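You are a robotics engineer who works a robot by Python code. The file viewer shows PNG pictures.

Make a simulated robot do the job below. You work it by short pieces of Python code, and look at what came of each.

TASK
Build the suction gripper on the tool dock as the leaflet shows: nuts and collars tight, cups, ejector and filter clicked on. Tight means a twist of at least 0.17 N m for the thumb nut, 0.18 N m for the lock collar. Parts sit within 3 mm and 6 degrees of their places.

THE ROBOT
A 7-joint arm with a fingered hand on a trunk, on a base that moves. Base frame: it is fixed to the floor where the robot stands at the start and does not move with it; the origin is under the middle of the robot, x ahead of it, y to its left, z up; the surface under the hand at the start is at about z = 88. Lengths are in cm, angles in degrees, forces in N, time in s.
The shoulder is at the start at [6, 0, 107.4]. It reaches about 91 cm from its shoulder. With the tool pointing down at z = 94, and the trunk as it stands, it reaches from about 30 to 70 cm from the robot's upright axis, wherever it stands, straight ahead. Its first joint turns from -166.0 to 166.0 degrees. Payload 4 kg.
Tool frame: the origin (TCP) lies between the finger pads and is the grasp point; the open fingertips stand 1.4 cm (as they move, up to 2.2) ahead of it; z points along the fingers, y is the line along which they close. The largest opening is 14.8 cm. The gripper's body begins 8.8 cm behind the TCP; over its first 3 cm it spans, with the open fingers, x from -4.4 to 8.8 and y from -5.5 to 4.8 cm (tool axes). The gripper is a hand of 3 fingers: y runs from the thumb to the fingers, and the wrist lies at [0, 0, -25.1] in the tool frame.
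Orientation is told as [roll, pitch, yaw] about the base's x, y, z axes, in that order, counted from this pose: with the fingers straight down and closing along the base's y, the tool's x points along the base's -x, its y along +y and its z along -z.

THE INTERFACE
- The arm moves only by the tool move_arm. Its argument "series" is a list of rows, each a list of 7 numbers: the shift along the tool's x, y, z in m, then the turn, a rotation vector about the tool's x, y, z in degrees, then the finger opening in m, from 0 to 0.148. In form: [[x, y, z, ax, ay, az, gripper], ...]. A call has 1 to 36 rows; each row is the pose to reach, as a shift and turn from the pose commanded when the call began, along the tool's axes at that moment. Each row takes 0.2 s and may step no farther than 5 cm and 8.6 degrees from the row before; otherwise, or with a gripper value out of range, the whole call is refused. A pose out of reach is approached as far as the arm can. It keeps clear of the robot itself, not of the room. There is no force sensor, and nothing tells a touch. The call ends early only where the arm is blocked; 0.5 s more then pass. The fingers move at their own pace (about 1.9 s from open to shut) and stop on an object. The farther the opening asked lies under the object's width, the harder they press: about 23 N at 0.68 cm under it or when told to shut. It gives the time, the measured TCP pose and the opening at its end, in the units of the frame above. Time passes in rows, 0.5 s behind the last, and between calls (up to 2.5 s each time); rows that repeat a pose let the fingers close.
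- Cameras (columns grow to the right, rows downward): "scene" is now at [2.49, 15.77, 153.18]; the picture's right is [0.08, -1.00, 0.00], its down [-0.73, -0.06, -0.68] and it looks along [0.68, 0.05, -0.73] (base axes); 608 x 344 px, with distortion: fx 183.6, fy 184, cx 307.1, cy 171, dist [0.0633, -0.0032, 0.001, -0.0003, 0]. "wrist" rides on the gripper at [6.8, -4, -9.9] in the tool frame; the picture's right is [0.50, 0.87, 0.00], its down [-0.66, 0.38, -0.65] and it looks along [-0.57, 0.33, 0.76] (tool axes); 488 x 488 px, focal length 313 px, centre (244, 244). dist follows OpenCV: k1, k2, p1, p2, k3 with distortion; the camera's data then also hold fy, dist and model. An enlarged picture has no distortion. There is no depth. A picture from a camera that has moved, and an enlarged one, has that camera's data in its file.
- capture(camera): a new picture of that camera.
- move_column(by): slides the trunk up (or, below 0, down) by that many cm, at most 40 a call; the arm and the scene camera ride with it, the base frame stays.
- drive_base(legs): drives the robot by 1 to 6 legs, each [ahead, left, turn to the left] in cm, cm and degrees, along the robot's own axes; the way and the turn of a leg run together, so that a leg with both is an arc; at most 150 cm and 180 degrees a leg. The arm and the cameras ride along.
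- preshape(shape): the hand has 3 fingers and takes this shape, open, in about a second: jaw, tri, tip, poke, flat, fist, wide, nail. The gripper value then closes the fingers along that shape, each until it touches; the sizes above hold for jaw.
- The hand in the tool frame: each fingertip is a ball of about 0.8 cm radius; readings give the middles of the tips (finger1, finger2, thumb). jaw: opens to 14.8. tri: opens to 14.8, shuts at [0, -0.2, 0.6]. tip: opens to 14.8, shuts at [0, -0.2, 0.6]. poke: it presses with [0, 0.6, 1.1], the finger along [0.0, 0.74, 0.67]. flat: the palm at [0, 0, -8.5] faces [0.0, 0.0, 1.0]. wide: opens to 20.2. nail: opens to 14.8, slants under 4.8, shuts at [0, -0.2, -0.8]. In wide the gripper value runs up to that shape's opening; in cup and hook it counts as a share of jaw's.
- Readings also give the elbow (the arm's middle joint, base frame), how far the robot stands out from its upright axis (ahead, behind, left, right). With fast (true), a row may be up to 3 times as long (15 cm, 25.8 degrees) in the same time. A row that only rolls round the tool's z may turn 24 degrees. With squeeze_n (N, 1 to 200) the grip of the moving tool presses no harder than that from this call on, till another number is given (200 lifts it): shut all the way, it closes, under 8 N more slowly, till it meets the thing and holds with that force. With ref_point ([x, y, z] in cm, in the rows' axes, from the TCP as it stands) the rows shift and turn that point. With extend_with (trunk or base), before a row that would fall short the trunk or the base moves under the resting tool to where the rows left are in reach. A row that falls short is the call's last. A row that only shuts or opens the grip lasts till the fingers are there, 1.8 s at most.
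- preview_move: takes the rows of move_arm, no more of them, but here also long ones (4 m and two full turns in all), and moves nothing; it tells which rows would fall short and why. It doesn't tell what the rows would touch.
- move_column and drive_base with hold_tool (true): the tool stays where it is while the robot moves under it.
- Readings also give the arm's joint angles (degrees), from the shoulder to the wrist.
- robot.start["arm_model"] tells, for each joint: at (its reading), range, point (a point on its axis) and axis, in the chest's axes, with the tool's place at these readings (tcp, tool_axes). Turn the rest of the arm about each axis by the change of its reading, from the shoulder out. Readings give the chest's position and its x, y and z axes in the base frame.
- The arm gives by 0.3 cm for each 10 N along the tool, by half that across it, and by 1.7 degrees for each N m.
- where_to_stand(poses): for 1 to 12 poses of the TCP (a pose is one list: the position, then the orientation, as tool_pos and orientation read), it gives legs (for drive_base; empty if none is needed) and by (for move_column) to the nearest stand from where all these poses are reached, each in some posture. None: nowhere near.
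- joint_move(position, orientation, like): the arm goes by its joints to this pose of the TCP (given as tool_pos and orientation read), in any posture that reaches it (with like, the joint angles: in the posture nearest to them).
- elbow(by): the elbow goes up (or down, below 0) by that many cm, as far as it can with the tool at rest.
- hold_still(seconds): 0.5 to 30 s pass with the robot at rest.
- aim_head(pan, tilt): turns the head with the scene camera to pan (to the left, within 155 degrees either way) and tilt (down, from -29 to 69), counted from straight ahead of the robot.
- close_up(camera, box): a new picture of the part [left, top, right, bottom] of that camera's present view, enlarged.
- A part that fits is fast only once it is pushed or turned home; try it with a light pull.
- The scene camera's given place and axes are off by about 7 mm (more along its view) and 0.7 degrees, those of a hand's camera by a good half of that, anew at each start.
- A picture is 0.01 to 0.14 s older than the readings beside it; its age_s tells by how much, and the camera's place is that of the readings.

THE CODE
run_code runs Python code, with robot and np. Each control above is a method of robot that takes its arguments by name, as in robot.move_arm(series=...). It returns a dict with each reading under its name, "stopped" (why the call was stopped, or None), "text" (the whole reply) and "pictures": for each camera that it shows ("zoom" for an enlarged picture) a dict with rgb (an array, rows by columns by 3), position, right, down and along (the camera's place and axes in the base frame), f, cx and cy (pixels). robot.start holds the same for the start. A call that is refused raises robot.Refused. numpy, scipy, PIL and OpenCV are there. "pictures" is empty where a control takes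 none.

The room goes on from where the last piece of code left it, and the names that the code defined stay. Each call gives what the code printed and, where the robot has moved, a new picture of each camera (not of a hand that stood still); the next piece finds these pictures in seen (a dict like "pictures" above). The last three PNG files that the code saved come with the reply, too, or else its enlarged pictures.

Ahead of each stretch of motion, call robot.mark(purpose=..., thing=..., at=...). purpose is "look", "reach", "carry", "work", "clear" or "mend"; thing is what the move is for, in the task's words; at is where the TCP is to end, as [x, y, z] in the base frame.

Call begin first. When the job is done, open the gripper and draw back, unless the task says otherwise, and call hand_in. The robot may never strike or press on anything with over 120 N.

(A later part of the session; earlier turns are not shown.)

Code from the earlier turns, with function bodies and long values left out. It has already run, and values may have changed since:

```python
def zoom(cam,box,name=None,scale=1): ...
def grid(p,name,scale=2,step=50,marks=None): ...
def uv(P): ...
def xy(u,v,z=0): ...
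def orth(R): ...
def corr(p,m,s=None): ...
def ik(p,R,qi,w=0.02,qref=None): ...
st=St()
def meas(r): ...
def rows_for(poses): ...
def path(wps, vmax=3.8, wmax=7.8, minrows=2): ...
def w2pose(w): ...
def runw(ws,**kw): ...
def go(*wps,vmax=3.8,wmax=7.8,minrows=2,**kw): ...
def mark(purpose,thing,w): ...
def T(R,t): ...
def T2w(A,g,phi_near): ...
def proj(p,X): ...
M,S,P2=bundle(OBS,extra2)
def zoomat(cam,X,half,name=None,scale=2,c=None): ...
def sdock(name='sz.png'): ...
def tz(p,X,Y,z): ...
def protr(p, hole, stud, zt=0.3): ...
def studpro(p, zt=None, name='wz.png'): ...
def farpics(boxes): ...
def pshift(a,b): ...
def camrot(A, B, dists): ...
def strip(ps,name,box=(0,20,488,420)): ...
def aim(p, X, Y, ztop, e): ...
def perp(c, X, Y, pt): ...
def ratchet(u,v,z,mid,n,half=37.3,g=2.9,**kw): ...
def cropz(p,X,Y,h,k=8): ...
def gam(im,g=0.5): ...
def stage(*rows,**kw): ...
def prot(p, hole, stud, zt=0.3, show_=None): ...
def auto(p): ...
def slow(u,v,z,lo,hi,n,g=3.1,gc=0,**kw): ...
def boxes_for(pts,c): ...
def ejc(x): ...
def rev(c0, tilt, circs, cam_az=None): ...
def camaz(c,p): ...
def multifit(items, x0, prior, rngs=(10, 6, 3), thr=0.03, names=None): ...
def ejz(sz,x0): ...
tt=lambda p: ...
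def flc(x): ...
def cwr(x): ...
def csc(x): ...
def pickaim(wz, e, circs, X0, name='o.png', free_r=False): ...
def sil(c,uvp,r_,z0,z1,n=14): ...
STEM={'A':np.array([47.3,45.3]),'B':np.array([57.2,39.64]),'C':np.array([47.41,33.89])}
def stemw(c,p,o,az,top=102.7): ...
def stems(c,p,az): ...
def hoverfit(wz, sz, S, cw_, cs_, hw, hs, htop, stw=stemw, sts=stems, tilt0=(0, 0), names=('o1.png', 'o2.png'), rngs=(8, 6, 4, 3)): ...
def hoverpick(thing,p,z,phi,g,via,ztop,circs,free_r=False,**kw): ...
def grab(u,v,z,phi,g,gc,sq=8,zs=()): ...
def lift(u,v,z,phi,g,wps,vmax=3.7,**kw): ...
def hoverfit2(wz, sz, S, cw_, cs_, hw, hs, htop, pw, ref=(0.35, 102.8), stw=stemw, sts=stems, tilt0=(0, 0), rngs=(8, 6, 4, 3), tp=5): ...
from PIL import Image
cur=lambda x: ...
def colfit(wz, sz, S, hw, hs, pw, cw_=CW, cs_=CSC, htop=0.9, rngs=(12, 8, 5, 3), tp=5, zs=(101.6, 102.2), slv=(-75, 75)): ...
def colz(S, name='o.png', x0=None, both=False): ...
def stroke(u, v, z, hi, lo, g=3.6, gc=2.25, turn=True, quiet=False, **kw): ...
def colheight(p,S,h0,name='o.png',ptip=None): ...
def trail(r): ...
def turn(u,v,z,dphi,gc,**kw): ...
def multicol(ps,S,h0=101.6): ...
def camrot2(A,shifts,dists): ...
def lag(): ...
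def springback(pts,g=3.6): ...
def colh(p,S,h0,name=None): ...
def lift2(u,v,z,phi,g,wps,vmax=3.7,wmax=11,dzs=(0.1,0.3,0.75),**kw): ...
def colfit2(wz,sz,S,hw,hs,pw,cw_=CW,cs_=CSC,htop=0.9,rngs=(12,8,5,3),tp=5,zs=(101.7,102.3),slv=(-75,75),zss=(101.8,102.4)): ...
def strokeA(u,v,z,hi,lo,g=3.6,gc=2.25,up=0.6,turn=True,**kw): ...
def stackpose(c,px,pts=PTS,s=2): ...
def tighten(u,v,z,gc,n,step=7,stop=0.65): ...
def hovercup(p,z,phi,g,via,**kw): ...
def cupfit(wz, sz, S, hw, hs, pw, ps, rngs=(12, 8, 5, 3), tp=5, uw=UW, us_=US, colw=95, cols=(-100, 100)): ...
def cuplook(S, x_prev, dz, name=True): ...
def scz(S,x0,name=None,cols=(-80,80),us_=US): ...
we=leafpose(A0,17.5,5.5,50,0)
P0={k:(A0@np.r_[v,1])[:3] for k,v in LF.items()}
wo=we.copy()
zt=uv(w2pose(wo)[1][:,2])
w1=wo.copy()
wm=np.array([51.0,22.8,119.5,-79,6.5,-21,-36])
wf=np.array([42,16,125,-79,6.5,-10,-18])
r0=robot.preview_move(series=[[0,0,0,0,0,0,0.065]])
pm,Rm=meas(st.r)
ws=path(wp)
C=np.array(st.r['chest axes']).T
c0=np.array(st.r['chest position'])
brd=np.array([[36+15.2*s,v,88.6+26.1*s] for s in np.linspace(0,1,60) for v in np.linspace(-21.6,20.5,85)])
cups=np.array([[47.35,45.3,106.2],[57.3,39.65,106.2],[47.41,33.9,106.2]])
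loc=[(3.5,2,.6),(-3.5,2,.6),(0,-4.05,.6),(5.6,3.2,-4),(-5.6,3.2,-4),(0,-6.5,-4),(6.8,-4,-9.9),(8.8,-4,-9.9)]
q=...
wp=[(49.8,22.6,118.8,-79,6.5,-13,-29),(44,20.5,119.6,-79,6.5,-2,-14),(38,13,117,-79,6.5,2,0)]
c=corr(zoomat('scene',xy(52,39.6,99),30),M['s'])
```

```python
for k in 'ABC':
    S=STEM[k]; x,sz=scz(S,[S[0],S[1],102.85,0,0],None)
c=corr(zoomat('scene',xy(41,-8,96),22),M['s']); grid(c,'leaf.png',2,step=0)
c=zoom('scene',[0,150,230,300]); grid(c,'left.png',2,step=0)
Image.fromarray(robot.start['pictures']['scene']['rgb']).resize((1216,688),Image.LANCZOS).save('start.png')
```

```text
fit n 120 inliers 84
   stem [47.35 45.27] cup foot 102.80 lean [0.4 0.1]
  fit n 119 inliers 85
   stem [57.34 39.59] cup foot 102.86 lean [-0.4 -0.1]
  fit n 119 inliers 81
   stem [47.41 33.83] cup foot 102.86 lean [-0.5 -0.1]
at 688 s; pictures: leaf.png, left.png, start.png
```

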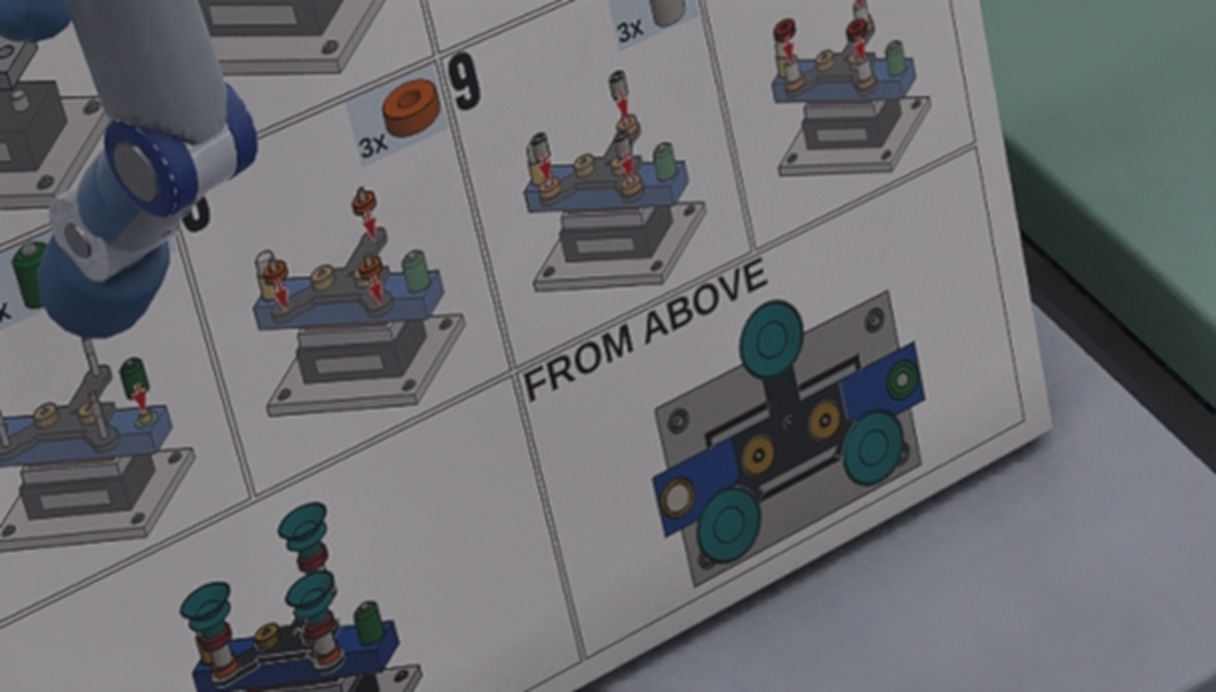

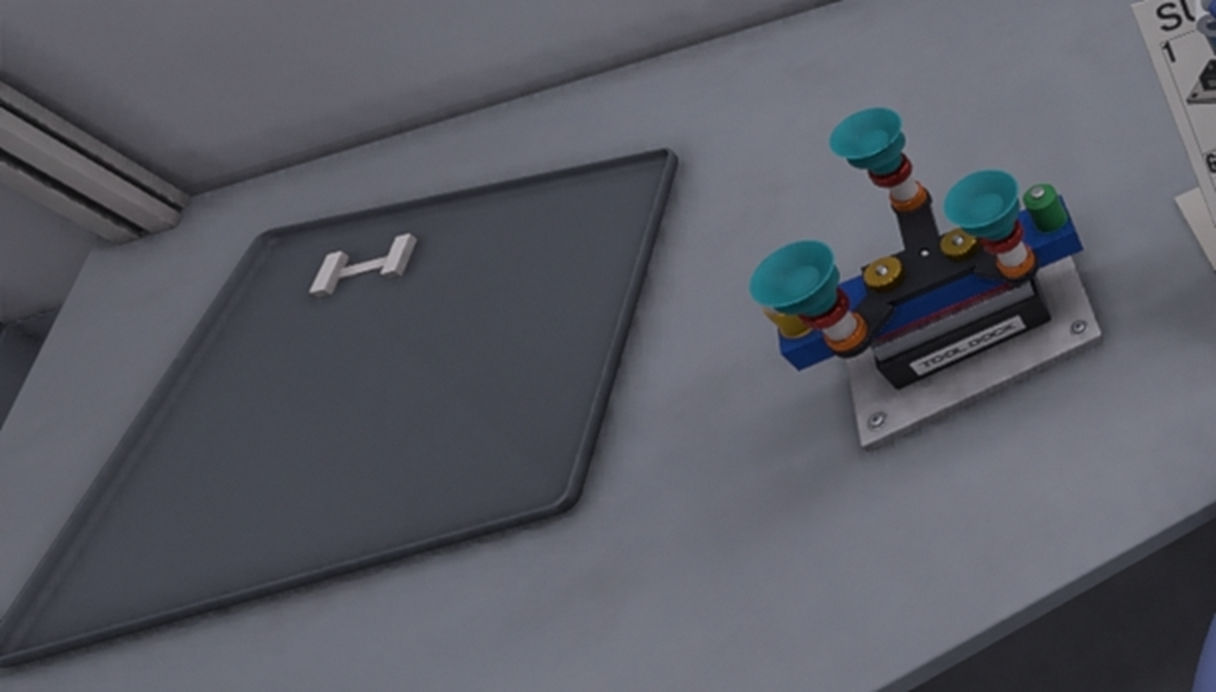

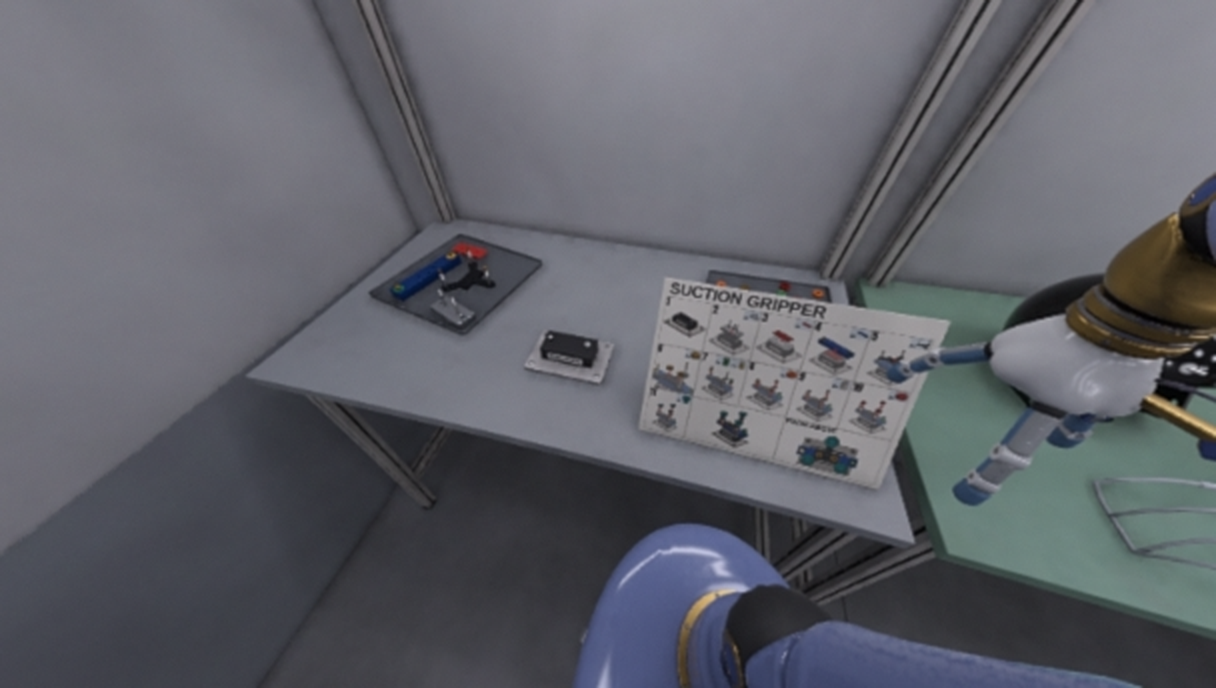

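Request:
hand_in()

```text
Handed in.
```

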